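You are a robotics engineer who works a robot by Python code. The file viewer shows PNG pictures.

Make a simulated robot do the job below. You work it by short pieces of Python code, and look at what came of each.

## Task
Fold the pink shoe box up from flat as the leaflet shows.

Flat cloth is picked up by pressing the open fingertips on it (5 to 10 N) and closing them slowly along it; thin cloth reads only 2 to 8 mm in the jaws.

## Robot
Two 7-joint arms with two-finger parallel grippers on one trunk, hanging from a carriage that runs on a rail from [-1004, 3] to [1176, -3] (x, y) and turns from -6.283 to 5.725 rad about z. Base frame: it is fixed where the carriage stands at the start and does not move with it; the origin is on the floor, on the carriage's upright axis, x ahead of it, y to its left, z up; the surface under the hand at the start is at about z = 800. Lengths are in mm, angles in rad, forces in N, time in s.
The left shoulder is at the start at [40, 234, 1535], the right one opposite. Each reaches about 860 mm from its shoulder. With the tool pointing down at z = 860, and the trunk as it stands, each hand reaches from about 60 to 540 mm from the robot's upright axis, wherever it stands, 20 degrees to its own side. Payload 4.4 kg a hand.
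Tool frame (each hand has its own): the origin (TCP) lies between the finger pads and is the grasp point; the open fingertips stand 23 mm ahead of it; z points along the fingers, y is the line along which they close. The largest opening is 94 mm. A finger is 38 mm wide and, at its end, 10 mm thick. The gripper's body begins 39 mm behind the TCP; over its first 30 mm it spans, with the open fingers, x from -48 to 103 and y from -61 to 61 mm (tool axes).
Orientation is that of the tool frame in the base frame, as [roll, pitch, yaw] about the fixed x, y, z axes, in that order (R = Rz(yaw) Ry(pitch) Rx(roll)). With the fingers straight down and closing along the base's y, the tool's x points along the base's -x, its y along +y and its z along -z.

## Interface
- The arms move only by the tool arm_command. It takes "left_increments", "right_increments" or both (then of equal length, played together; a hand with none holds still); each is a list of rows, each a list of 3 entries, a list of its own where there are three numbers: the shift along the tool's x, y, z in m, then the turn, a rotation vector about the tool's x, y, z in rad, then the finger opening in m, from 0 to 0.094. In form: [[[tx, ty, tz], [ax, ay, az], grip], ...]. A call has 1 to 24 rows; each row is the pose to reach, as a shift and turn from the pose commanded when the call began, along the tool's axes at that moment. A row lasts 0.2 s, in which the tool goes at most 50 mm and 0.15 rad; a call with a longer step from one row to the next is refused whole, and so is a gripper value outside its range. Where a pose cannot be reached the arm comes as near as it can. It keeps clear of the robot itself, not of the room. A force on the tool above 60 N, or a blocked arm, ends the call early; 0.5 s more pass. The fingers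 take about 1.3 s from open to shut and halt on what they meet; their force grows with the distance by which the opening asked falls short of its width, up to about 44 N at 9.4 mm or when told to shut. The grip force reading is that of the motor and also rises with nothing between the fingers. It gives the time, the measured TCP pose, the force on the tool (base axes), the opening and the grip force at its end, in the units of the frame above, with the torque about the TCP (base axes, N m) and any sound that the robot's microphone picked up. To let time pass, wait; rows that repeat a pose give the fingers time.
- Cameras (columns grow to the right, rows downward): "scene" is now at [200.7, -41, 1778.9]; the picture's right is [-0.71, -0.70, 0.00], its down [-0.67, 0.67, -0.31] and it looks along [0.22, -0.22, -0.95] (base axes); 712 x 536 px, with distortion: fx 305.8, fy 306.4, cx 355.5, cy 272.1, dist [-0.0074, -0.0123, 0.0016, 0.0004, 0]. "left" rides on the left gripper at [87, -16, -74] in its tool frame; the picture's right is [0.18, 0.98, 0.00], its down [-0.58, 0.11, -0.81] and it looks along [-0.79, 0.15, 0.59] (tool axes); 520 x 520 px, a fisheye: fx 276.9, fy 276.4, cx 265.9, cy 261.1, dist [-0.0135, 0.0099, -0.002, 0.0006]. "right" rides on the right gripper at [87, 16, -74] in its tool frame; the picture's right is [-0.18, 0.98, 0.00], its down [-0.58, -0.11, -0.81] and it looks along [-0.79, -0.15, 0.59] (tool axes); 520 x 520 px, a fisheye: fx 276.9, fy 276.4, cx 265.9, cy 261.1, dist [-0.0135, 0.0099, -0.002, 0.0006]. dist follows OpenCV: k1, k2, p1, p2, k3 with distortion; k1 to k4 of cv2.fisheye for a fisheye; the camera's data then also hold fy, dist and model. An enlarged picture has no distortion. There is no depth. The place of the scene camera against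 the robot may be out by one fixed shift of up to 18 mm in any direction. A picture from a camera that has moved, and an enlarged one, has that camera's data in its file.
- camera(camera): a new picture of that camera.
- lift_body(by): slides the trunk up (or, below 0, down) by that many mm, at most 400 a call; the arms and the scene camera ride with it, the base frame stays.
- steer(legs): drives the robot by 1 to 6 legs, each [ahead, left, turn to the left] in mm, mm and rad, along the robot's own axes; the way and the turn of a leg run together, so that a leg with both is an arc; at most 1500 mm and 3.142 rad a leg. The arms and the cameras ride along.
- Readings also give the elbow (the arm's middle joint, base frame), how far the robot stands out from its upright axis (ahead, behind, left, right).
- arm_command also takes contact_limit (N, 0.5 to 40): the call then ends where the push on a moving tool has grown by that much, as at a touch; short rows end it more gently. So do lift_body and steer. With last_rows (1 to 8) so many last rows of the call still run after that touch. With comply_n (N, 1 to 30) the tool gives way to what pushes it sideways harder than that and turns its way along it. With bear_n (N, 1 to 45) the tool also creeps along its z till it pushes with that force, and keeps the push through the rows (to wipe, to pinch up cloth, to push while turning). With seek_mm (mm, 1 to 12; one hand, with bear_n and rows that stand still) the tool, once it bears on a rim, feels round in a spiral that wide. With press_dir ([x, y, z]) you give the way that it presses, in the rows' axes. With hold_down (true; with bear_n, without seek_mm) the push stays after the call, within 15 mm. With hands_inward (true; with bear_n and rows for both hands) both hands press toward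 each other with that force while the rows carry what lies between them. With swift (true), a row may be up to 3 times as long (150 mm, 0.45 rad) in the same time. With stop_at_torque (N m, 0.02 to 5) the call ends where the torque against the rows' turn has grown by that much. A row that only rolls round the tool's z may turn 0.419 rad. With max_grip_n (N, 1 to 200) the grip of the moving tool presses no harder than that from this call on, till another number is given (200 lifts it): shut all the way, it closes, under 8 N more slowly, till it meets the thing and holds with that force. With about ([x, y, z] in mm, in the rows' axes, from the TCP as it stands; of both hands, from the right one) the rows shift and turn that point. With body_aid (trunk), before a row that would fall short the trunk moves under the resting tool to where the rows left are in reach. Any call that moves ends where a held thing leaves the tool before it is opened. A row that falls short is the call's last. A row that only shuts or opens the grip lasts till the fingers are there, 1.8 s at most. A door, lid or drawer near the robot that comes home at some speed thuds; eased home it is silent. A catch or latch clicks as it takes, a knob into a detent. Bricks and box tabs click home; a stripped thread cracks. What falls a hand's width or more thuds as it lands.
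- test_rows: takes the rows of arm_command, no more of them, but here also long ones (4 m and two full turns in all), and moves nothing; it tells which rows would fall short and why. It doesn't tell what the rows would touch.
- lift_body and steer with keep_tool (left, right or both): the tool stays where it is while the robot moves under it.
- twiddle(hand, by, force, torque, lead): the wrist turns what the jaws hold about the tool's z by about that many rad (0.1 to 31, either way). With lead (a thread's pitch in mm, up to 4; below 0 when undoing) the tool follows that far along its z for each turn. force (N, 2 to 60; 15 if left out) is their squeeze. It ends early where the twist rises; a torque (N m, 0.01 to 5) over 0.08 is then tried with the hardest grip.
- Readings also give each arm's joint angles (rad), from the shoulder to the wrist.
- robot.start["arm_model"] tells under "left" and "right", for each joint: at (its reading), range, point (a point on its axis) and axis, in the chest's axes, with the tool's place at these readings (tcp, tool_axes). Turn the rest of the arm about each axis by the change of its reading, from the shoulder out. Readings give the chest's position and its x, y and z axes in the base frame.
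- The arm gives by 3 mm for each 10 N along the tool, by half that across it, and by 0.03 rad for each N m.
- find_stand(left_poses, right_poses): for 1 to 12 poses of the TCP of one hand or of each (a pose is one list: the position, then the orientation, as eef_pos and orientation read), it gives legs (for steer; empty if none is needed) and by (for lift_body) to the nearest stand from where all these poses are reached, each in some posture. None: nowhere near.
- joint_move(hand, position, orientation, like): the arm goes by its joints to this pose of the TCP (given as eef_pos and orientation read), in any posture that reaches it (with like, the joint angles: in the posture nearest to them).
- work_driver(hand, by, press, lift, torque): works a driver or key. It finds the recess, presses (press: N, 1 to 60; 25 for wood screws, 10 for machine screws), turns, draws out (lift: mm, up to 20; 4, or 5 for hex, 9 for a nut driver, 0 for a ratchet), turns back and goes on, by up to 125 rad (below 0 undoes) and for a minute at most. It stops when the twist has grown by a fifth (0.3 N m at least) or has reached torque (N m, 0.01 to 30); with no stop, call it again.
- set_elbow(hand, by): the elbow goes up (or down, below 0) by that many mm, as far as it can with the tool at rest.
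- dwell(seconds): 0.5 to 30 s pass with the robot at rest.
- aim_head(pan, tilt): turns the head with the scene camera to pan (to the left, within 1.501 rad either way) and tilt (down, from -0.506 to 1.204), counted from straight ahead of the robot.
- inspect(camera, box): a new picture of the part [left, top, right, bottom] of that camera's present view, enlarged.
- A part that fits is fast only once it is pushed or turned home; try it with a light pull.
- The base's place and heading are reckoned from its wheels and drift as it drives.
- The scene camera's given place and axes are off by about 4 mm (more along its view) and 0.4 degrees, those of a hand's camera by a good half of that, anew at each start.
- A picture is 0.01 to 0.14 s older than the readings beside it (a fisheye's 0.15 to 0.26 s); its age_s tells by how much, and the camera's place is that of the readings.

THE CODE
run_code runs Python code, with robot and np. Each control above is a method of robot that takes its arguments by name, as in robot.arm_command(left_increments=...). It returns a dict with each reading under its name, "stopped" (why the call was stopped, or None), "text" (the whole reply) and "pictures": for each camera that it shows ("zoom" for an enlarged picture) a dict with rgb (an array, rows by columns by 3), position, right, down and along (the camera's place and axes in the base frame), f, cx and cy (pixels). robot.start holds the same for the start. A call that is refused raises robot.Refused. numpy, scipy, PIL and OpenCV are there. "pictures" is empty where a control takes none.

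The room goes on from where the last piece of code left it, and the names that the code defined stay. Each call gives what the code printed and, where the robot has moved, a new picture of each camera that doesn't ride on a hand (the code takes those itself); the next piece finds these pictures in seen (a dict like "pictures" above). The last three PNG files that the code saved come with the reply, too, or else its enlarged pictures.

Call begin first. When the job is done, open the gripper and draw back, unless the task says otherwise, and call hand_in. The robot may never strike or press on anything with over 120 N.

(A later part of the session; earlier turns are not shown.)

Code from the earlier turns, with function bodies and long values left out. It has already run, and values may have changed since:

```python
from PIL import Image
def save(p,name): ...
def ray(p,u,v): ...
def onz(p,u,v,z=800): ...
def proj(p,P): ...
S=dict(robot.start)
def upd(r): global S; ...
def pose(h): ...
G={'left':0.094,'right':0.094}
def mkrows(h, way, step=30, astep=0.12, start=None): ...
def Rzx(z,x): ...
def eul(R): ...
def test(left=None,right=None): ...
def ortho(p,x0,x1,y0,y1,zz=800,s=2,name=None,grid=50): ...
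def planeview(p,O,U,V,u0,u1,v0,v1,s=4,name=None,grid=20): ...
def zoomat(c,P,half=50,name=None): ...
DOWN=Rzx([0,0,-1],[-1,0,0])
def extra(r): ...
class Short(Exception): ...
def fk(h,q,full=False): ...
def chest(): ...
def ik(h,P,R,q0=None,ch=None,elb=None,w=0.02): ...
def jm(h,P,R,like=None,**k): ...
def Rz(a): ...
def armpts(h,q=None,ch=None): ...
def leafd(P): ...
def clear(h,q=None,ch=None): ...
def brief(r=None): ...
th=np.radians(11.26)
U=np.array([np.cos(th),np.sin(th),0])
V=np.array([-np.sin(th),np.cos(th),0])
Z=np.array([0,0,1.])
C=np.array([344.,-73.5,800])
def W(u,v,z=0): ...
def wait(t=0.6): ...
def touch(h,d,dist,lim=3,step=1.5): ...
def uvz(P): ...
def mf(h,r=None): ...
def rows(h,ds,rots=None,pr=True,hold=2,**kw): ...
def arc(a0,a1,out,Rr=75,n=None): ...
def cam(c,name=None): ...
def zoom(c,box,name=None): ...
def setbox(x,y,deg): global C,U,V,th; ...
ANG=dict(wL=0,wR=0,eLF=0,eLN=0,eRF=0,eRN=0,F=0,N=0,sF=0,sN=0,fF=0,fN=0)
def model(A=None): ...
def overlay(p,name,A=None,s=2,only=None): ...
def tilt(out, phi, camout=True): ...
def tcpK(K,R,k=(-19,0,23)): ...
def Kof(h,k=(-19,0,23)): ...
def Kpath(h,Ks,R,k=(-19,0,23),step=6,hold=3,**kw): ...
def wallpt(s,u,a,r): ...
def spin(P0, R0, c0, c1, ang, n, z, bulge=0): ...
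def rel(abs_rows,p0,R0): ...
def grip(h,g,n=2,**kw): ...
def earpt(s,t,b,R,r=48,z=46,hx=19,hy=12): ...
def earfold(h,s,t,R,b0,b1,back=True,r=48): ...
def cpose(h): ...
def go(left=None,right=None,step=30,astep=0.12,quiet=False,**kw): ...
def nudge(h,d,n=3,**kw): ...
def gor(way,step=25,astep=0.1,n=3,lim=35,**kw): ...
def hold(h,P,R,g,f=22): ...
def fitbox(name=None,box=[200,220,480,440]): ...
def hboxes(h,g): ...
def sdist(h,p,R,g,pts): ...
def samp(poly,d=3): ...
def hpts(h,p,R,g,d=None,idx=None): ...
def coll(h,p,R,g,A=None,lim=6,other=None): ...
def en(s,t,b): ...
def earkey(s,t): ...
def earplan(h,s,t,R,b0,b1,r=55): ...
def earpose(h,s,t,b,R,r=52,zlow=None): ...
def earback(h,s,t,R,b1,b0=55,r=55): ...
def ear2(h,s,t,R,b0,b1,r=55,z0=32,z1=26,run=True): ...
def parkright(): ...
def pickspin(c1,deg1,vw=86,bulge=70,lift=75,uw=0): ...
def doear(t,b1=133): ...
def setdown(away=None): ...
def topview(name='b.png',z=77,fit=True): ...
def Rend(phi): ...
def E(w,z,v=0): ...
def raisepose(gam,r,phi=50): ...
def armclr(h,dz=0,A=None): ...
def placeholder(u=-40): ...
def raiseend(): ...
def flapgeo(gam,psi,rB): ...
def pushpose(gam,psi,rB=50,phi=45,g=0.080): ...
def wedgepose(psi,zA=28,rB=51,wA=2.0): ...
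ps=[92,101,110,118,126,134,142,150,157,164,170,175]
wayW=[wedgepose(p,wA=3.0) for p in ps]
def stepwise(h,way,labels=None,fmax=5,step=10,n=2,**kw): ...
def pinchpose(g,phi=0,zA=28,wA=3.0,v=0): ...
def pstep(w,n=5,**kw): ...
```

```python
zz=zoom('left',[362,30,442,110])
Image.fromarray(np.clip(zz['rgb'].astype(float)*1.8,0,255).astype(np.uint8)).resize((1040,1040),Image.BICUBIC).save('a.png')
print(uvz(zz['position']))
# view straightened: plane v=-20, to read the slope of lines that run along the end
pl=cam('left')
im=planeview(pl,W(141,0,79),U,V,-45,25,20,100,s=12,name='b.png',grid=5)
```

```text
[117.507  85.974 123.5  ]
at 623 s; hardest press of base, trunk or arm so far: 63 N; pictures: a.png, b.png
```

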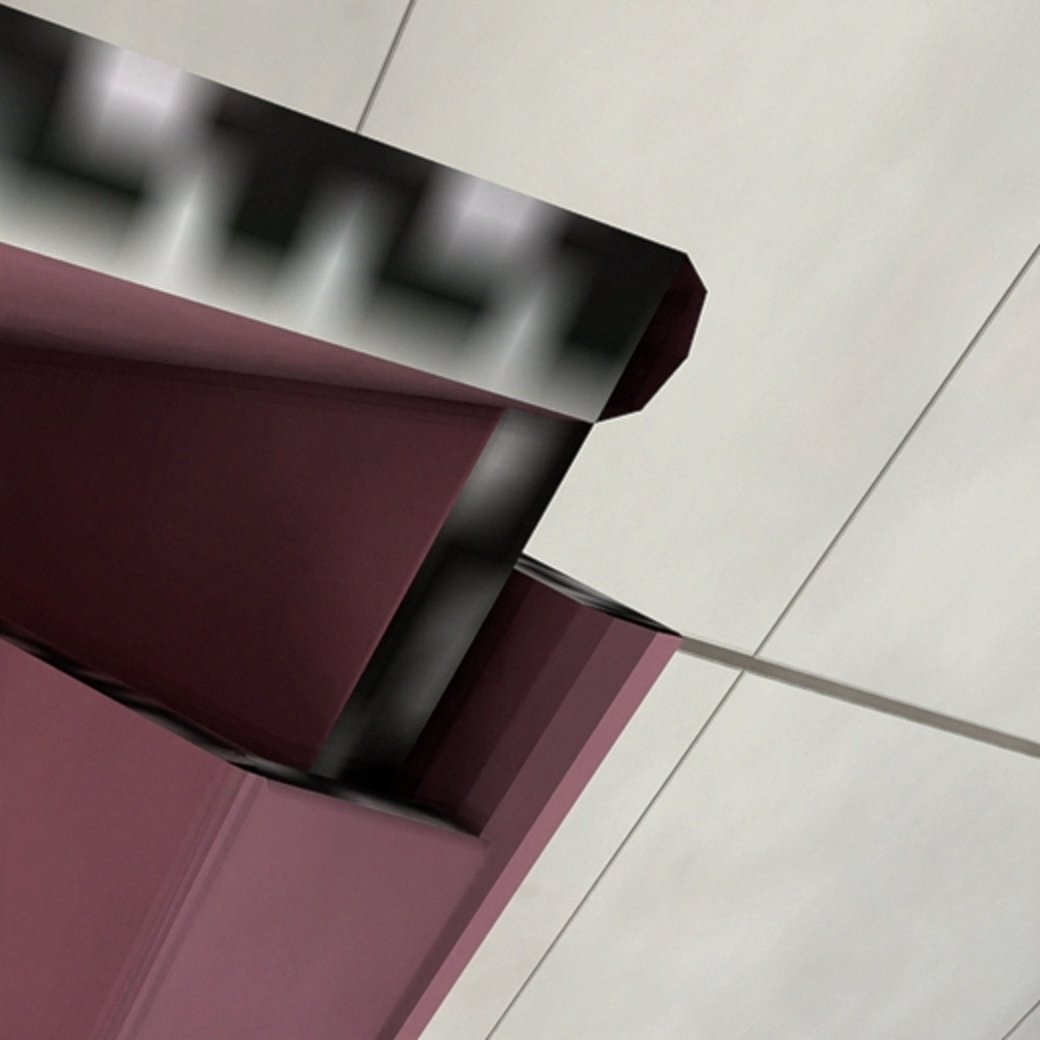

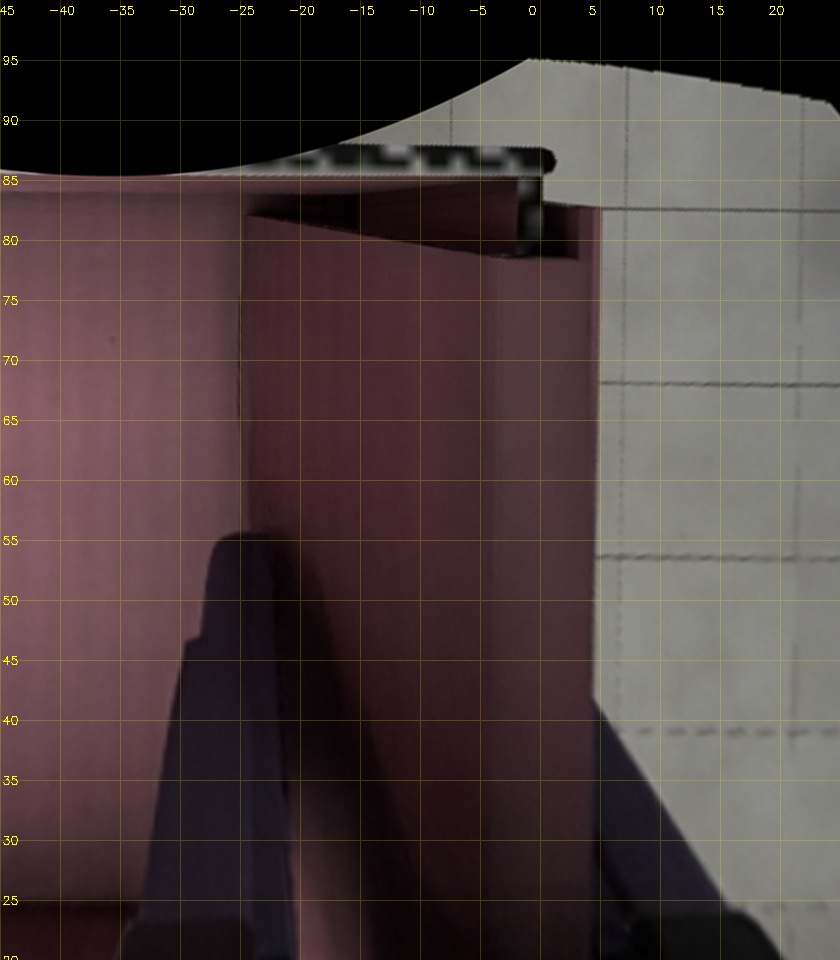

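```python
def squeeze(f,phi=1.5,zA=27.5,lead=1.5):
    w=S['left_gripper_width'];P,R,_=pinchpose(max(9,w-lead),phi,zA=zA,wA=3.5)
    return pstep((P,R,max(0,w-f/4.68)/1000),max_grip_n=200)
squeeze(36);
```

```text
ask 16.6 err [ 1.691 -1.018  1.009] F [ 8.7 -1.3  2.6] T [-0.06, -0.14, -0.36] w 21.3 21.9
at 624 s; hardest press of base, trunk or arm so far: 63 N; pictures: scene
```

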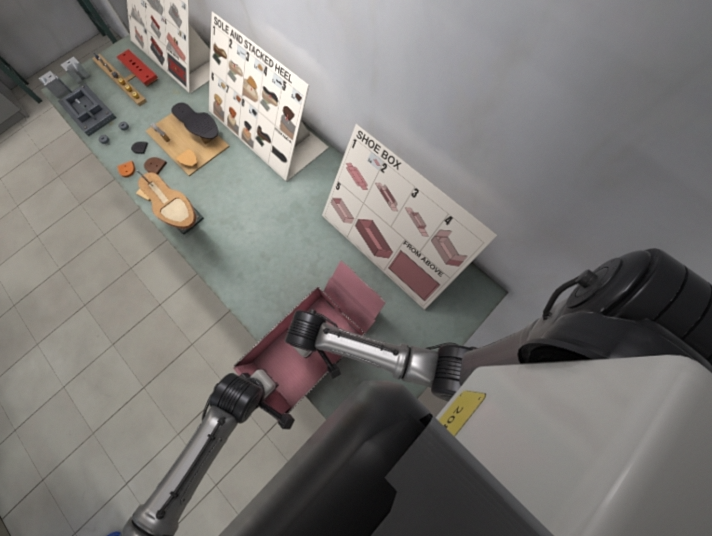

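```python
for i in range(5):
    r=squeeze(36,lead=4)
    if abs(mf('left',r)[1])>13 or r['left_gripper_width']<11: break
zoom('left',[150,0,430,280],'a.png');
```

```text
ask 13.6 err [-0.854 -0.62   0.281] F [ 5.6 -1.5  2.2] T [-0.27, -0.2, -0.31] w 19.7 23.2 
ask 12.0 err [-1.757 -0.919  1.402] F [ 4.4 -0.4  2.5] T [-0.29, -0.22, -0.32] w 18.6 24.9 
ask 10.9 err [-1.807 -0.924  1.417] F [ 3.9 -0.8  5.1] T [-0.29, -0.14, -0.33] w 17.5 25.6 
ask 9.8 err [-0.855 -0.74   0.531] F [ 3.4 -1.4  5.1] T [-0.24, -0.18, -0.31] w 16.2 24.2 
ask 8.5 err [-0.217 -1.953  0.248] F [5.4 0.2 5.4] T [0.06, -0.17, -0.26] w 12.2 15.6
at 630 s; hardest press of base, trunk or arm so far: 63 N; pictures: scene, a.png
```

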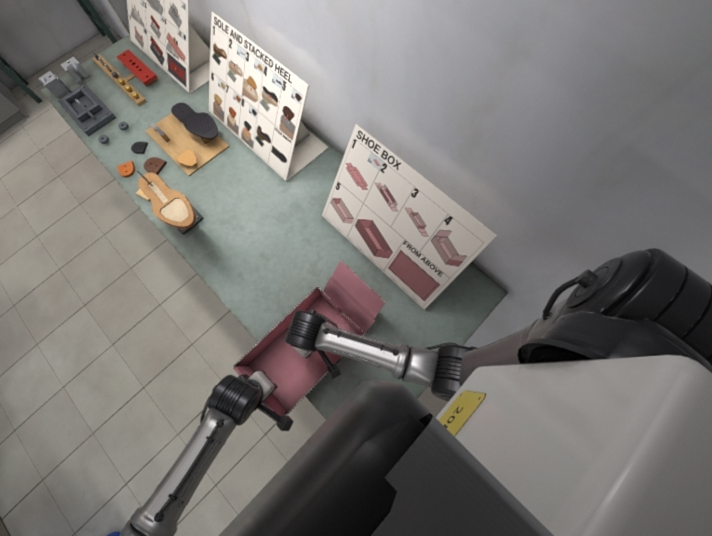

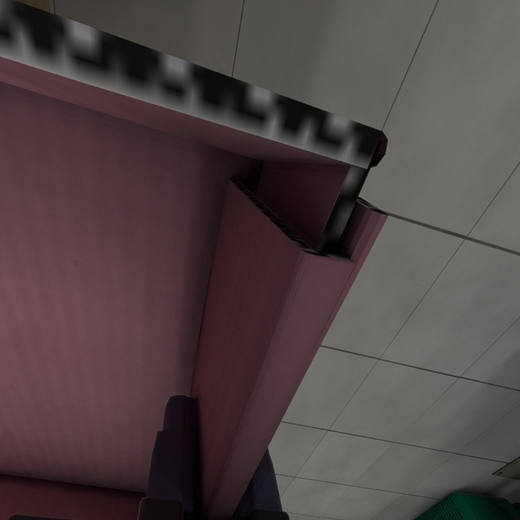

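```python
r=squeeze(32,phi=0.5,lead=3)
r=squeeze(30,phi=0,lead=1)
print(r['text'])
zoom('left',[150,0,430,280],'a.png');
```

```text
ask 5.4 err [-0.815 -2.059  0.261] F [3.7 1.3 5.6] T [-0.03, -0.19, -0.34] w 10.1 21.9 
ask 3.7 err [ 0.854 -0.374 -0.1  ] F [5.7 1.8 5.9] T [-0.17, -0.3, -0.28] w 9.7 24.5 
clock: 632.6
left_eef_pos: [327.3, 167.6, 850.4]
left_orientation: [-3.14, 0.005, -3.136]
left_ft_force: [-2.4, 6.1, 5.6]
left_mean force: [-1.82, 5.73, 5.94]
left_ft_torque: [-0.17, -0.3, -0.28]
left_gripper_width: 9.7
left_gripper_force: 24.5
left_joint angles: [0.571, 0.686, -1.47, 1.82, 0.665, -1.26, 1.248]
left_elbow: [208.9, 448.6, 1134.5]
right_eef_pos: [331.6, -14.8, 826.3]
right_orientation: [-3.141, 0.004, -3.132]
right_ft_force: [-1.5, -4.1, 22.4]
right_mean force: [-1.54, -3.97, 22.7]
right_still pressing with: 22
right_ft_torque: [-0.16, 0.17, -0.02]
right_gripper_width: 69.8
right_gripper_force: 0.0
right_joint angles: [-0.065, -0.136, -0.483, 1.553, -0.154, -1.557, 0.473]
right_elbow: [42.7, -168.2, 1019.8]
left joints allow a turn about the tool's z of: [4.887, -2.967]
trunk travel left (down, up): [-529.0, 241.0]
robot x, y, heading: [4.0, 2.3, -0.0]
stands out: [383.0, 94.0, 518.0, 299.0]
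chest position: [0.6, 0.4, 1392.3]
chest axes: [[1.0, 0.0, 0.0005], [0.0, 1.0, 0.0003], [-0.0005, -0.0003, 1.0]]
head pan, tilt: [-0.789, 1.253]
hardest press of base, trunk or arm so far: 63 N
stops so far: 1
at 633 s; hardest press of base, trunk or arm so far: 63 N; pictures: scene, a.png
```

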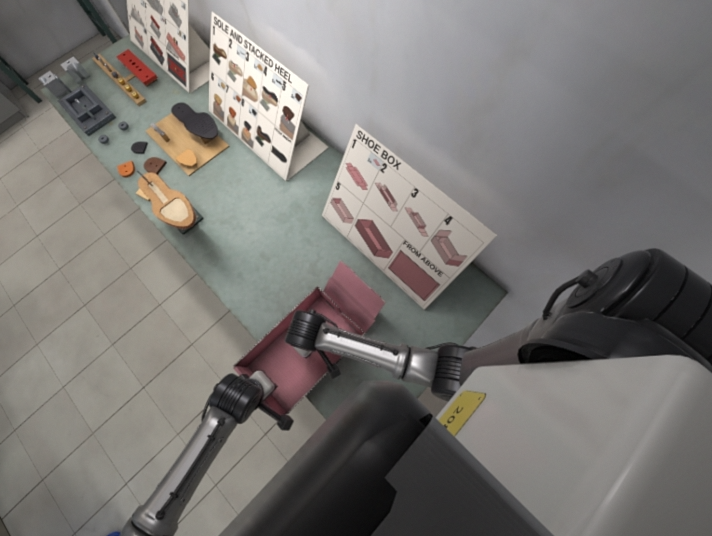

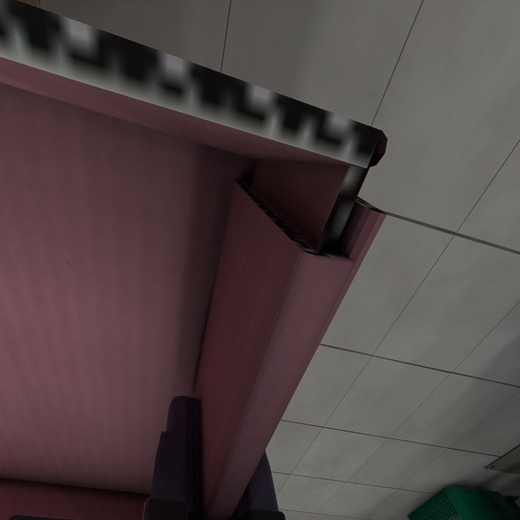

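```python
def toppose(g,phi,ask,wA=3.0,zt=27):
    R=Rend(phi);A=E(wA,79)+R[:,2]*(79-zt)
    return (A-g/2*R[:,1]-23*R[:,2],R,ask/1000)
pstep(toppose(15,0,17,wA=4))
z0=zoom('left',[200,20,380,200],'a.png')
pstep(toppose(16,-4,17,wA=3.5))
pstep(toppose(13,-4,9.5))
z1=zoom('left',[200,20,380,200],'b.png')
```

```text
ask 17.0 err [ 1.5   -0.756 -0.2  ] F [4.6 0.4 2.5] T [0.0, 0.03, -0.03] w 17.1 2.5 
ask 17.0 err [-2.151 -1.528 -1.113] F [ 4.7 -0.2  0.9] T [-0.17, 0.03, -0.07] w 17.1 2.8 
ask 9.5 err [ 0.46  -0.866 -0.617] F [ 7.3 -0.9  1.4] T [-0.45, 0.05, -0.2] w 12.2 8.8
at 636 s; hardest press of base, trunk or arm so far: 63 N; pictures: scene, a.png, b.png
```

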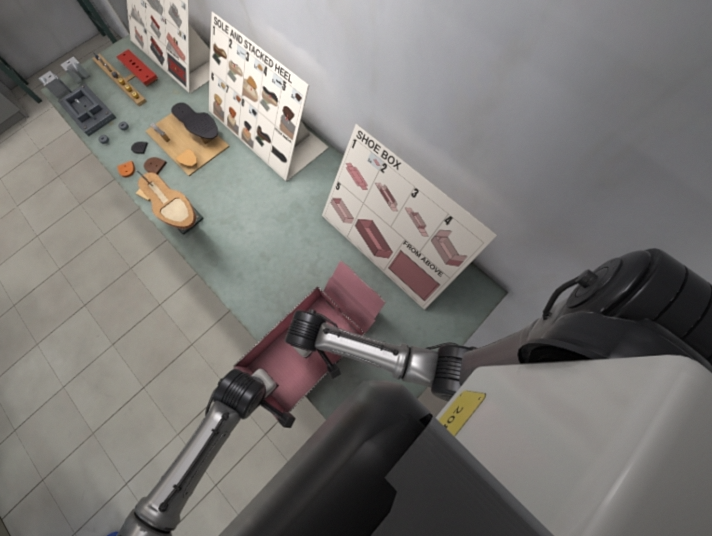

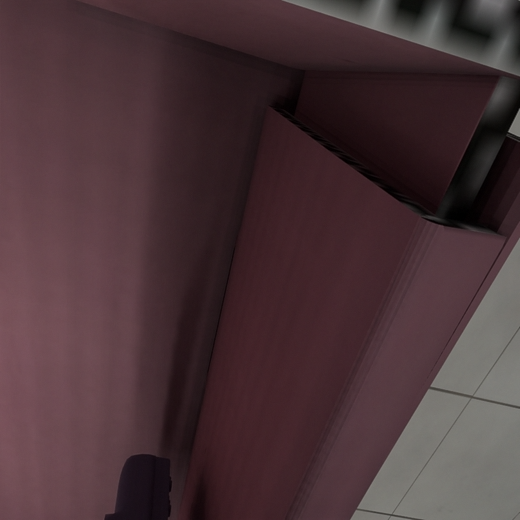

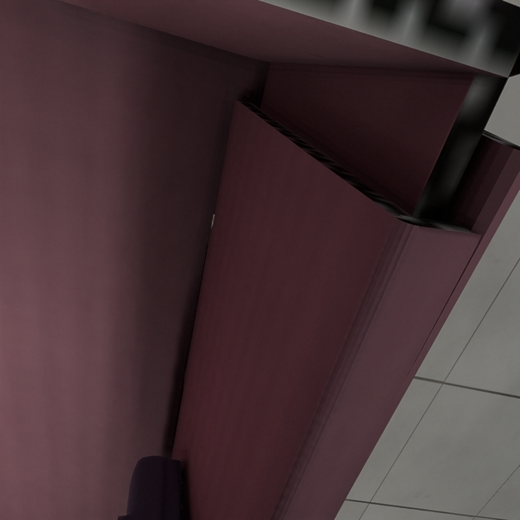

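```python
pstep(toppose(11.5,-4.5,6.3,wA=3.7))
z1=zoom('left',[200,20,380,200],'a.png')
```

```text
ask 6.3 err [-0.843 -0.77  -0.738] F [ 4.6 -1.2  0.5] T [-0.94, 0.24, -0.19] w 10.6 18.5
at 638 s; hardest press of base, trunk or arm so far: 63 N; pictures: scene, a.png
```

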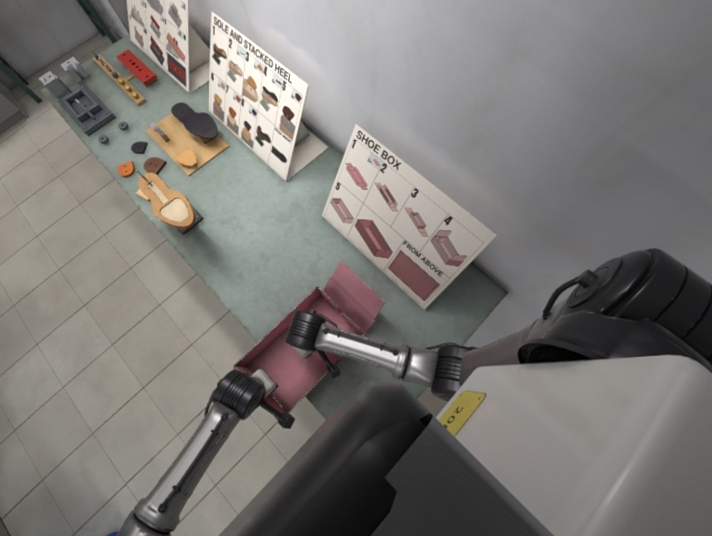

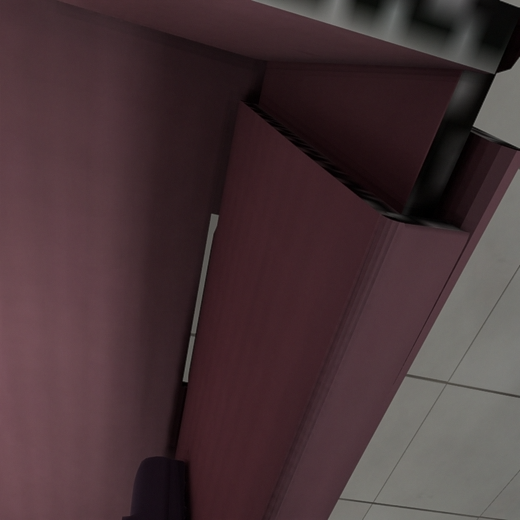

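```python
print([l for l in S['text'].split('\n') if not l.startswith(('left_e','right_','left_o','left_ft','chest'))]);print(S.keys())
pstep(toppose(15,-3,17,wA=4.5))
pstep(toppose(30,0,30,wA=11))
z1=zoom('left',[200,20,400,220],'a.png')
p,R=cpose('left')
go(left=[(p+[0,0,70],R,None),(p+[0,60,110],R,None)],step=15)
sc=zoomat('scene',W(110,0,60),55,'b.png')
```

```text
['clock: 637.5', 'left_mean force: [1.13, 4.61, 0.54]', 'left_gripper_width: 10.6', 'left_gripper_force: 18.5', 'left_joint angles: [0.593, 0.665, -1.499, 1.806, 0.663, -1.311, 1.271]', "left joints allow a turn about the tool's z of: [4.887, -2.967]", 'trunk travel left (down, up): [-529.0, 241.0]', 'robot x, y, heading: [4.0, 2.3, -0.0]', 'stands out: [383.0, 94.0, 510.0, 299.0]', 'head pan, tilt: [-0.789, 1.253]', 'hardest press of base, trunk or arm so far: 63 N', 'stops so far: 1']
dict_keys(['stopped', 'text', 'clock', 'left_eef_pos', 'left_orientation', 'left_ft_force', 'left_ft_torque', 'left_gripper_width', 'left_gripper_force', 'left_joint angles', 'left_elbow', 'right_eef_pos', 'right_orientation', 'right_ft_force', 'right_ft_torque', 'right_gripper_width', 'right_gripper_force', 'right_joint angles', 'right_elbow', 'trunk travel left (down, up)', 'robot x, y, heading', 'stands out', 'chest position', 'chest axes', 'head pan, tilt', 'pictures', 'arm_model', "right joints allow a turn about the tool's z of", "left joints allow a turn about the tool's z of", 'left hand out of reach, approached as far as the arm can', 'the right forearm leant on something, up to 66 N', 'hardest press of base, trunk or arm so far', 'stops so far', 'stopped in row 11 (right hand)', 'stopped in row 11 (left hand)', 'left_mean force', 'right_mean force', 'stopped in row 13 (left hand)', 'stopped in row 9 (right hand)',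 'right_still pressing with', 'stopped in row 6 (left hand)', 'stopped in row 10 (left hand)', 'stopped in row 5 (right hand)', 'right hand out of reach, approached as far as the arm can', 'stopped in row 7 (right hand)', 'stopped in row 2 (right hand)', 'stopped in row 9 (left hand)', 'stopped in row 6 (right hand)', 'stopped in row 3 (right hand)', 'stopped in row 8 (left hand)', 'stopped in row 4 (left hand)'])
ask 17.0 err [-1.728 -0.743 -0.547] F [ 2.3  0.1 -0. ] T [-0.07, -0.01, -0.04] w 16.6 1.6 
ask 30.0 err [-2.012 -1.814 -0.4  ] F [0.1 0.2 0.1] T [-0.02, 0.0, -0.02] w 29.8 0.0 
l [327.5 221.8 959.4] [-3.136 -0.002 -3.129] F [0.6 0.2 0.5] w 29.8 0.0 el [ 202.  511. 1201.]
r [331.7 -14.7 826.3] [-3.141  0.004 -3.132] F [-1.4 -1.1 22.2] w 69.5 0.1 el [  45. -166. 1019.]
  stopped None t 642.3 []
  clr {'leaf': 172, 'wall': 208}
at 642 s; hardest press of base, trunk or arm so far: 63 N; pictures: scene, a.png, b.png
```

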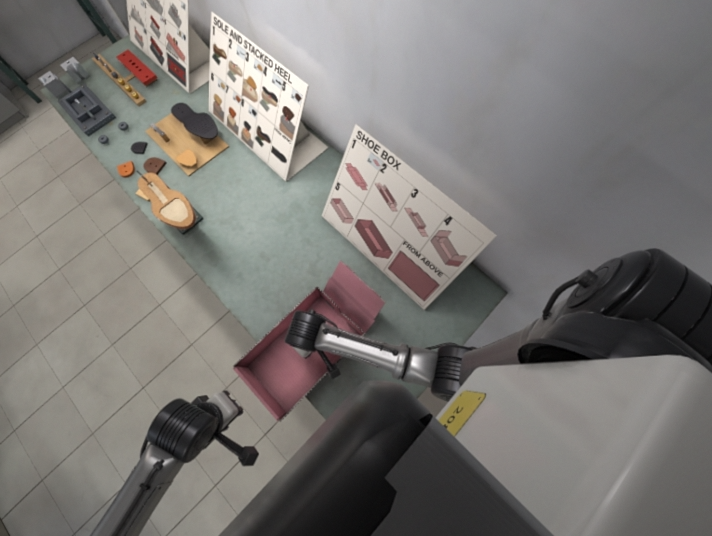

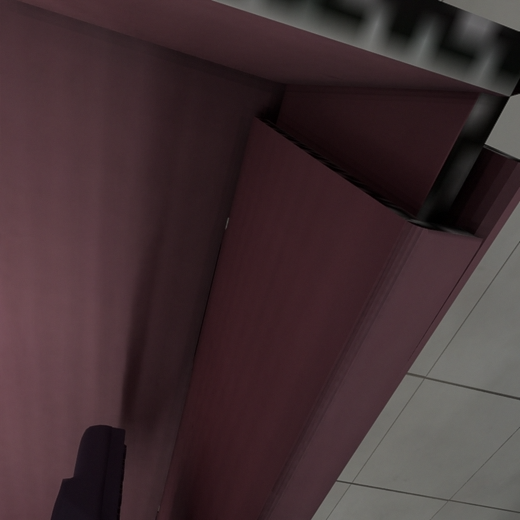

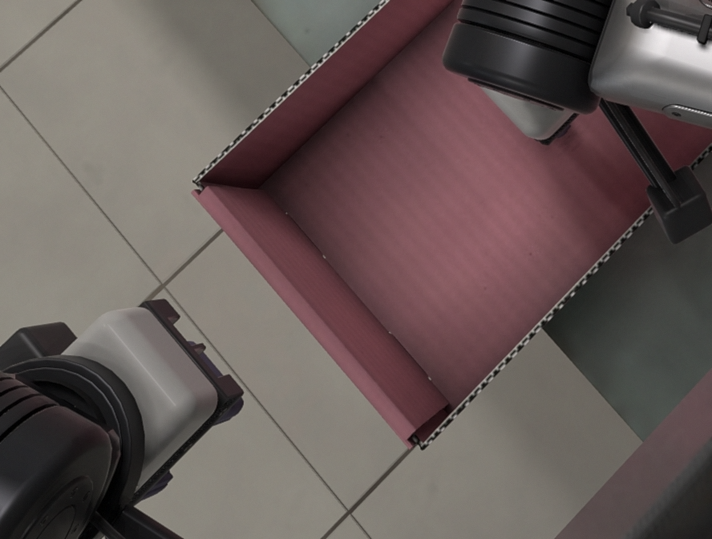

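```python
ANG.update(F=90,sF=90,fF=90)
Rs=tilt(V,48)
P=W(141+14,135,100)
path=[(P+[0,30,60],Rs,0.094),(P,Rs,0.094)]
for w in mkrows('left',path,step=25):
    c=coll('left',*w,lim=8,other=('right',*pose('right'),G['right']))
    if c: print(w[0].round(),c)
print(test(left=path))
go(left=path,step=25)
pl=cam('left','a.png');print(uvz(pl['position']))
zz=zoomat('left',E(-3,60,80),45)
planeview(zz,E(0,0,78),U,Z,-35,25,35,95,s=14,name='b.png',grid=5);
```

```text
every row is in reach
l [191.4 179.4 899.3] [-3.141  0.836 -3.129] F [0.3 0.5 0. ] w 94.0 0.1 el [  82.  485. 1116.]
r [331.7 -14.7 826.3] [-3.141  0.004 -3.132] F [-2.2 -1.2 22. ] w 69.6 0.1 el [  42. -169. 1021.]
  stopped None t 644.9 []
  clr {'leaf': 172, 'wall': 208}
[136.919 249.38   83.2  ]
at 645 s; hardest press of base, trunk or arm so far: 63 N; pictures: scene, a.png, b.png
```

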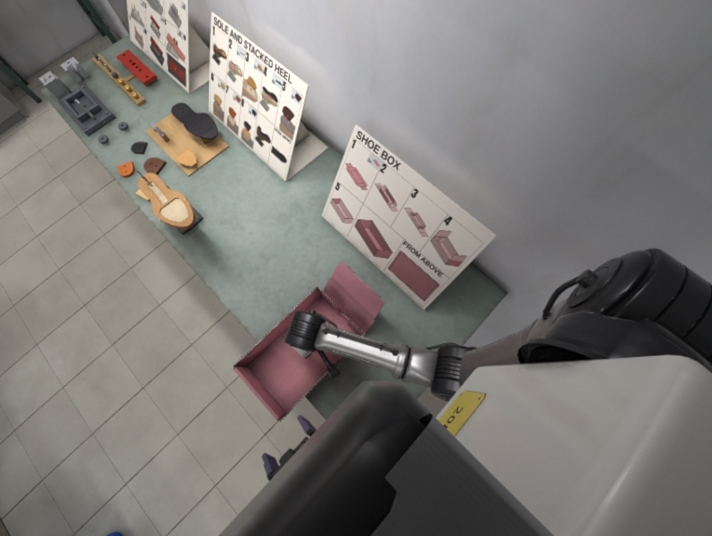

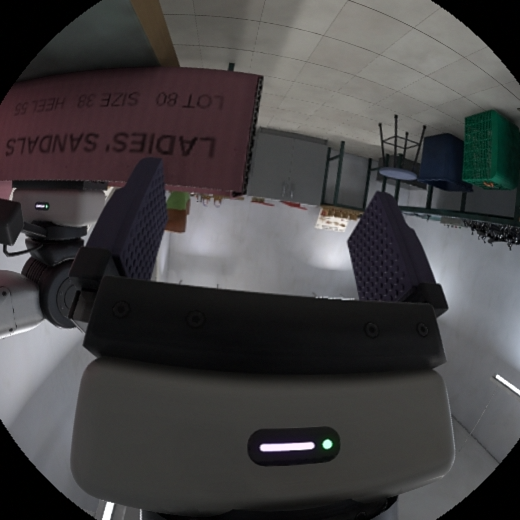

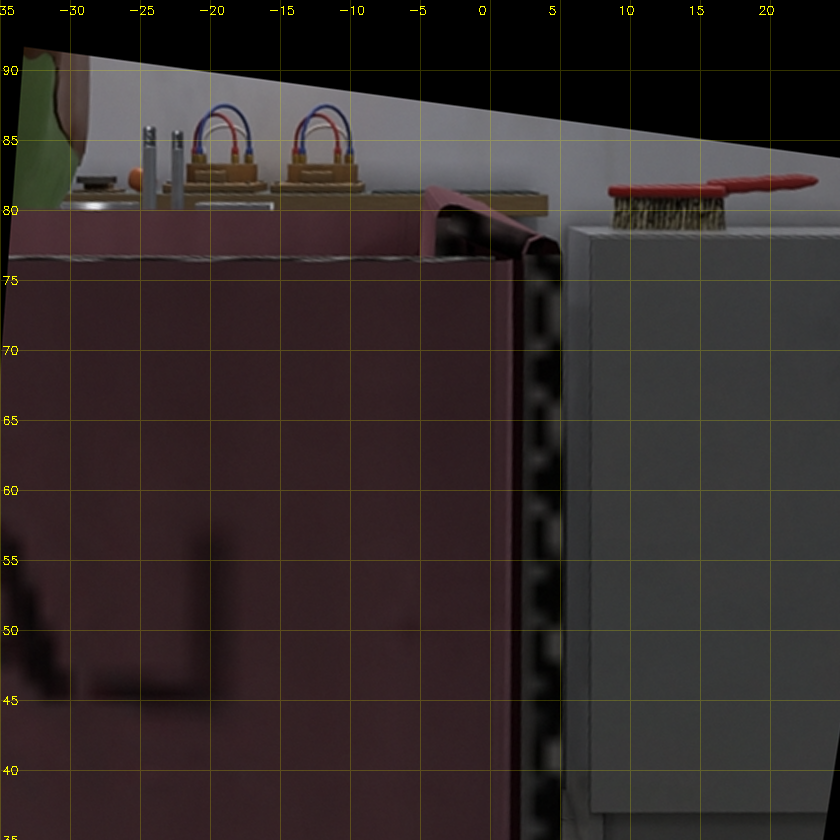

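```python
def sideview(name='b.png',move=True):
    Rs=tilt(V,48);P=W(141+14,135,100)
    if move: go(left=[(P+[0,30,70],Rs,0.094),(P,Rs,0.094),(P,Rs,0.094)],step=25,quiet=True)
    zz=zoomat('left',E(-3,70,80),45)
    planeview(zz,E(0,0,78),U,Z,-25,15,60,90,s=16,name=name,grid=5)
def seat(fmax=18,v=0):
    R=Rend(0);p,R1=cpose('left')
    go(left=[(np.r_[p[:2],max(p[2],960)],R1,0.0),(E(-3,150,v),R,0.0),(E(-3,112,v),R,0.0),(E(-3,112,v),R,0.0)],step=25,quiet=True)
    for z in np.arange(106,90,-1.2):
        r=go(left=[(E(-3,z,v),R,0.0)]*3,step=5,quiet=True);F=mf('left',r)
        print(round(z,1),uvz(pose('left')[0]),F.round(1),extra(r) or '')
        if F[2]>fmax or r['stopped']: break
seat()
```

```text
106.0 [135.388  -1.818 107.3  ] [-0.5  0.1 -0. ] 
104.8 [137.986  -2.045 106.3  ] [ 0.9 -2.1  3.5] 
103.6 [138.085  -2.146 106.1  ] [ 0.  -1.8  6.8] 
102.4 [138.085  -2.146 105.9  ] [ 1.2 -0.6  9.5] 
101.2 [138.085  -2.146 105.9  ] [ 0.6 -0.4 12.1] 
100.0 [138.085  -2.146 105.8  ] [-0.1 -0.1 15.4] 
98.8 [138.185  -2.147 105.8  ] [-1.   0.5 17.7] 
97.6 [138.601  -0.651 104.9  ] [-1.2  0.6 21. ]
at 654 s; hardest press of base, trunk or arm so far: 63 N; pictures: scene
```

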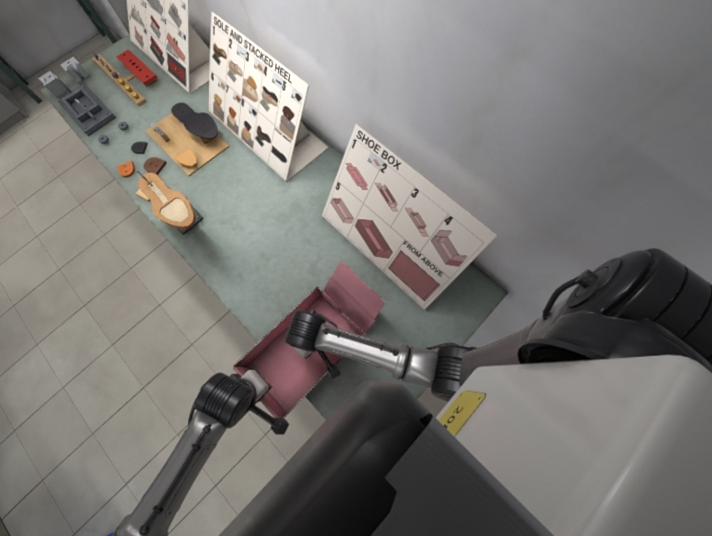

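```python
z1=zoom('left',[200,20,400,220],'c.png')
go(left=[(E(-3,108),Rend(0),0.0),(E(-3,150),Rend(0),0.0)],step=4,quiet=True)
sideview('b.png')
go(left=[(cpose('left')[0]+[0,60,90],cpose('left')[1],None),([250,300,990],DOWN,None)],quiet=True)
p,R=pose('right')
gor([(np.r_[p[:2],940],R,None),([200,-20,950],DOWN,0.07),([120,-100,965],Rz(-0.3)@DOWN,0.07),([85,-205,955],Rz(-0.6)@DOWN,None)])
Ri=tilt(-U,25)
path=[([300,200,1000],Rz(0.7)@DOWN,None),(W(85,0,150),Rz(th)@DOWN,None),(W(85,0,95),Ri,None)]
for w in mkrows('left',path,step=25):
    c=coll('left',*w,lim=8)
    if c: print(w[0].round(),c)
print(test(left=path))
```

```text
l [250.6 301.2 990.7] [-3.139 -0.001 -3.141] F [0.3 0.4 0.2] w 94.3 0.0 el [ 128.  582. 1274.]
r [  82.3 -204.   953. ] [3.137 0.002 2.539] F [-0.3 -0.2  0.9] w 69.7 0.0 el [-236. -285. 1142.]
  stopped None t 669.5 []
  clr {'leaf': 148, 'wall': 147}
every row is in reach
at 669 s; hardest press of base, trunk or arm so far: 63 N; pictures: scene, c.png, b.png
```

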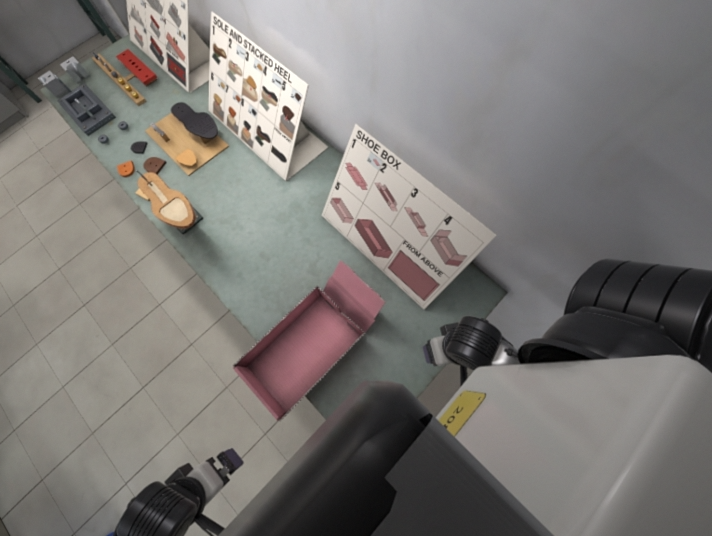

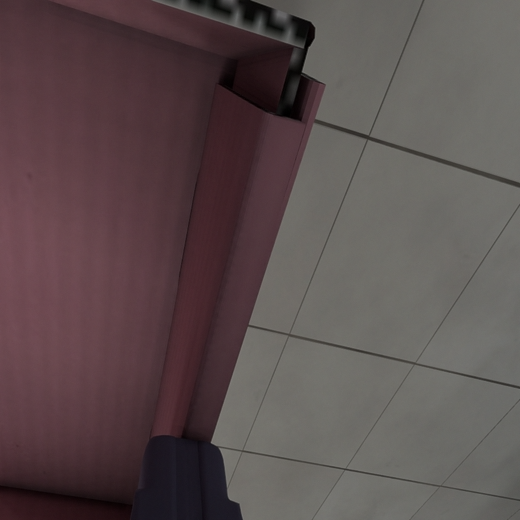

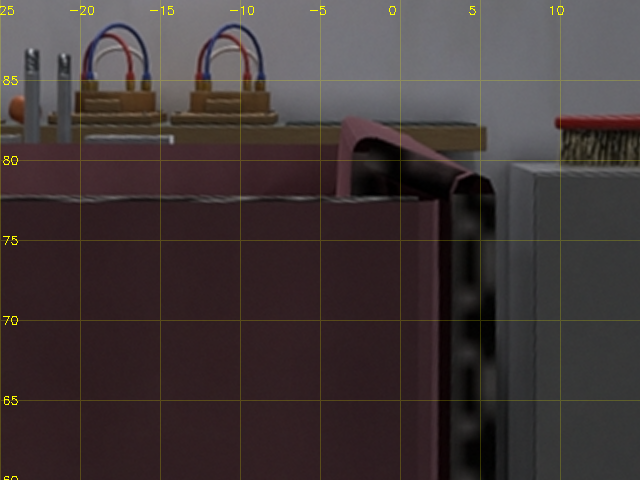

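```python
go(left=path,step=25)
pl=cam('left','a.png');print(uvz(pl['position']))
zz=zoomat('left',E(-8,3,42),42)
im=planeview(zz,E(-8.2,0,0),-V,Z,-85,-5,-12,25,s=14,grid=0);im=np.clip(im*1.8,0,255).astype(np.uint8)
zz=zoomat('left',E(-8,3,-42),42)
im2=planeview(zz,E(-8.2,0,0),-V,Z,5,85,-12,25,s=14,grid=0);im2=np.clip(im2*1.8,0,255).astype(np.uint8)
Image.fromarray(np.vstack([im,im2])).save('b.png')
```

```text
l [326.6 112.1 894.8] [-3.141  0.436 -1.562] F [ 0.2  0.  -0.3] w 94.3 0.0 el [ 226.  350. 1086.]
r [  82.7 -204.1  952.9] [3.139 0.004 2.539] F [0.8 0.1 0.4] w 69.7 0.1 el [-231. -281. 1140.]
  stopped None t 674.2 []
  clr {'leaf': 147, 'wall': 147}
[-24.061 -15.249 125.9  ]
at 674 s; hardest press of base, trunk or arm so far: 63 N; pictures: scene, a.png, b.png
```

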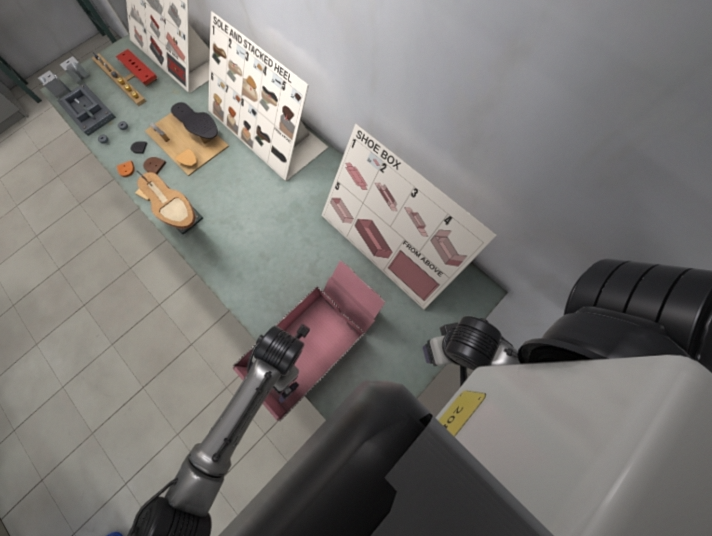

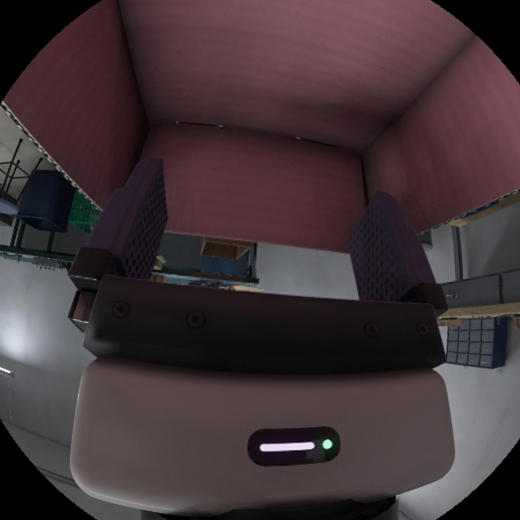

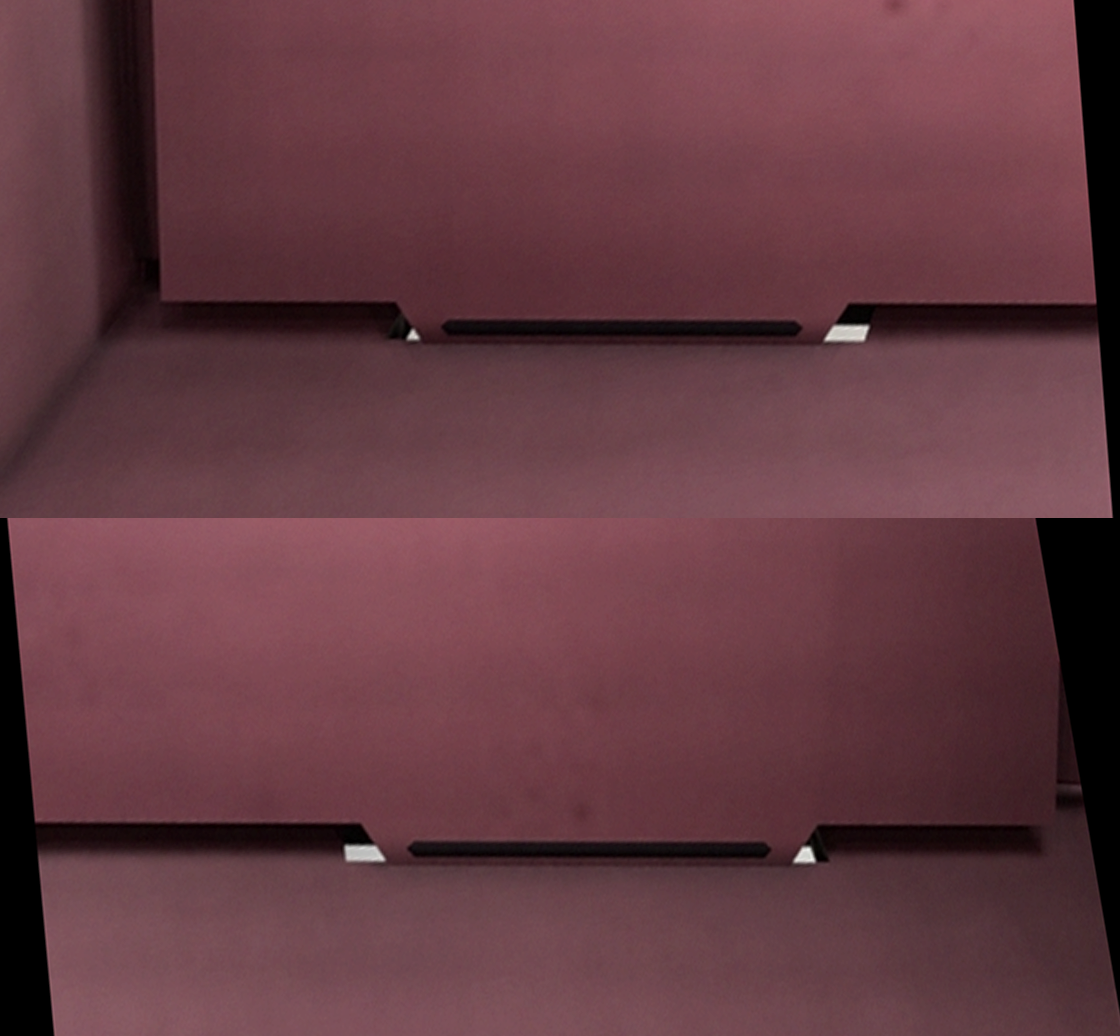

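```python
go(left=[(W(85,0,160),Rz(th)@DOWN,0.03),(E(-2,165),Rz(0.7)@DOWN,0.03),(E(-2,150),Rend(0),0.03)],step=25,quiet=True)
go(left=[(E(-2,52),Rend(0),0.03)]*2,step=12,quiet=True)
pstep(toppose(20,-3,20,wA=7,zt=29))
pstep(toppose(12.5,-4,8.8,wA=3.5,zt=29))
z1=zoom('left',[200,20,380,200],'a.png')
p,R=cpose('left')
go(left=[(p+[0,-80,0],R,None)]*3,step=6)
setbox(C[0],C[1]-80,np.degrees(th))
z1=zoom('left',[200,20,380,200],'b.png')
```

```text
ask 20.0 err [1.091 0.929 1.186] F [ 0.  -0.2 -0.1] T [-0.03, 0.0, 0.04] w 19.5 0.0 
ask 8.8 err [-0.649 -0.761  0.17 ] F [-0.3  0.5  1.3] T [-0.41, -0.02, -0.06] w 11.2 8.7 
l [327.1  85.5 850.9] [ 3.082  0.    -3.133] F [0.3 1.  2. ] w 11.2 9.0 el [ 250.  376. 1114.]
r [  82.7 -203.8  952.9] [3.139 0.004 2.539] F [1.2 0.5 0.1] w 69.7 0.1 el [-233. -285. 1142.]
  stopped None t 686.0 []
  clr {'leaf': 146, 'wall': 146}
at 686 s; hardest press of base, trunk or arm so far: 63 N; pictures: scene, a.png, b.png
```

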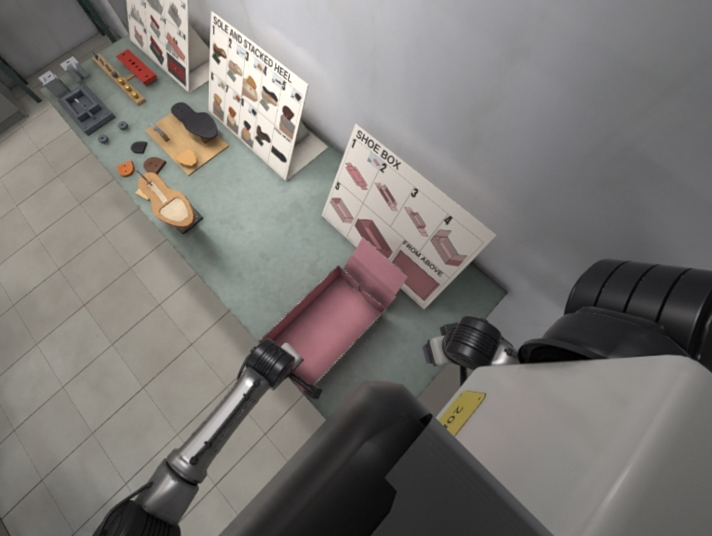

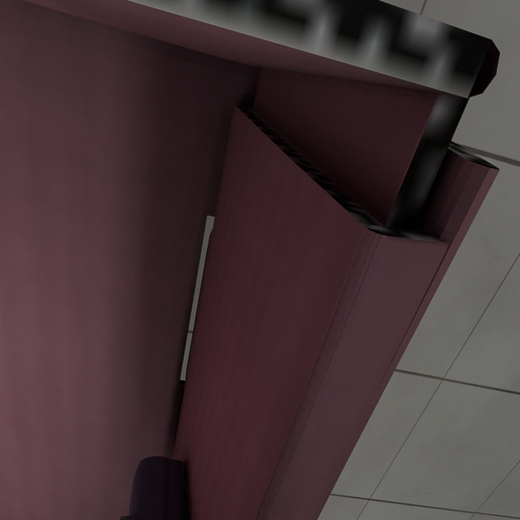

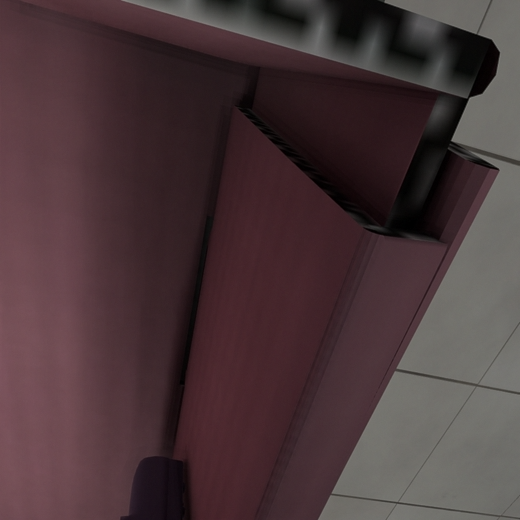

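```python
p,R=cpose('left')
for dz in np.arange(2,26,1.5):
    r=go(left=[(p+[0,0,-dz],R,None)]*3,step=5,quiet=True);F=mf('left',r)
    print(dz,uvz(pose('left')[0]),F.round(1),r['left_ft_torque'],r['left_gripper_width'],r['left_gripper_force'],extra(r) or '')
    if F[2]>38 or r['stopped'] or extra(r): break
z1=zoom('left',[200,20,400,220],'a.png')
```

```text
2.0 [138.606  -0.151  50.9  ] [-1.2  1.6  6.3] [-0.44, 0.03, 0.01] 11.2 9.2 
3.5 [138.902  -0.555  50.4  ] [-2.2  2.6 10. ] [-0.46, 0.0, 0.04] 11.2 8.9 
5.0 [139.2    -0.758  49.   ] [-1.7  2.3  9.6] [-0.51, 0.0, 0.04] 11.1 9.4 
6.5 [139.003  -0.456  48.7  ] [-0.8  1.7  9.8] [-0.45, 0.0, 0.0] 11.3 9.2 
8.0 [139.108   0.043  46.2  ] [-0.6  1.9  9.6] [-0.47, -0.01, 0.01] 11.3 9.0 
9.5 [139.602  -0.562  44.9  ] [-0.6  2.1  9.8] [-0.5, -0.02, 0.05] 11.3 8.7 
11.0 [138.585  -2.151  44.6  ] [-0.   2.8 10.2] [-0.48, 0.01, 0.0] 11.3 9.0 
12.5 [139.495  -1.161  43.2  ] [-0.2  2.9 11.5] [-0.51, 0.03, -0.02] 11.3 9.5 
14.0 [138.396  -1.149  41.8  ] [-0.9  3.3 14.2] [-0.49, 0.02, -0.04] 11.3 9.5 ['heard: click, click']
at 692 s; hardest press of base, trunk or arm so far: 63 N; pictures: scene, a.png
```

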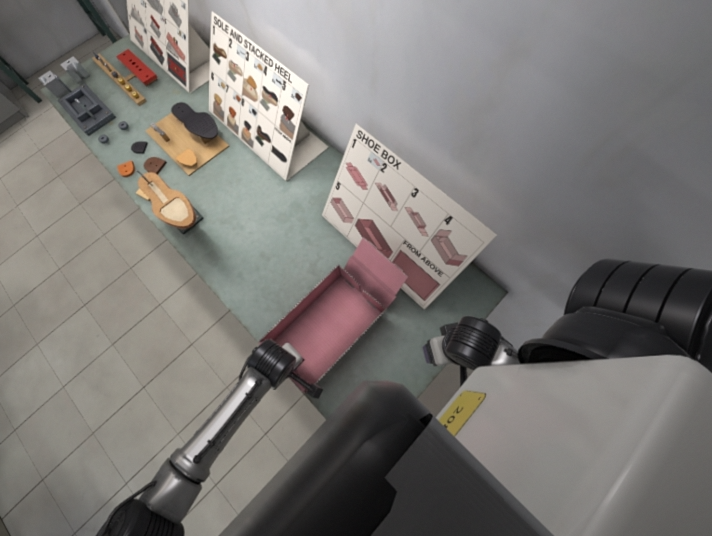

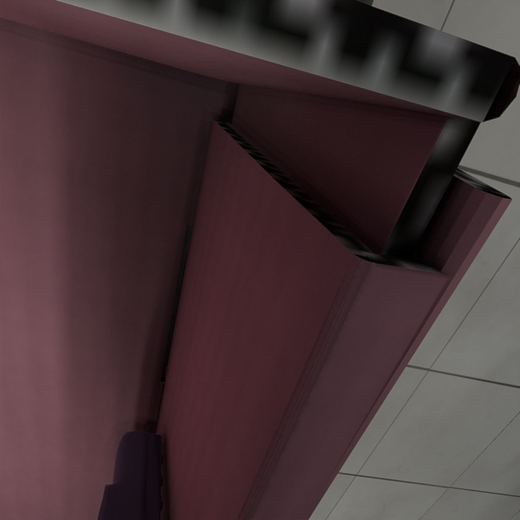

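```python
for dz in np.arange(15.5,26,1.5):
    r=go(left=[(p+[0,0,-dz],R,None)]*3,step=5,quiet=True);F=mf('left',r)
    print(dz,uvz(pose('left')[0]),F.round(1),r['left_ft_torque'],r['left_gripper_width'],r['left_gripper_force'],extra(r) or '')
    if F[2]>28 or r['stopped']: break
def letgo():
    p1,R1=cpose('left')
    r=go(left=[(p1,R1,0.03)]*4,quiet=True);print(extra(r))
    pm=pose('left')[0]
    r=go(left=[(np.r_[p1[:2],pm[2]+3],R1,0.03),(np.r_[p1[:2],pm[2]+12],Rend(0),0.03),(np.r_[p1[:2],950],Rend(0),0.03)],step=8,quiet=True);print(extra(r))
letgo()
sideview('b.png')
```

```text
15.5 [138.893  -1.355  42.2  ] [-2.5  2.8 17.4] [-0.48, 0.07, 0.08] 11.3 8.6 
17.0 [138.893  -1.355  42.1  ] [-2.8  2.9 18.8] [-0.52, 0.03, 0.02] 11.2 9.4 
18.5 [140.188  -1.868  40.5  ] [-3.7  3.5 23.1] [-0.48, 0.26, 0.01] 11.2 7.8 
20.0 [139.387  -1.96   39.4  ] [-4.4  4.1 25.6] [-0.51, 0.14, 0.04] 11.2 9.4 
21.5 [139.386  -2.06   39.2  ] [-5.4  4.3 28.4] [-0.48, 0.04, 0.06] 11.2 8.3 
[]
[]
at 704 s; hardest press of base, trunk or arm so far: 63 N; pictures: scene, b.png
```

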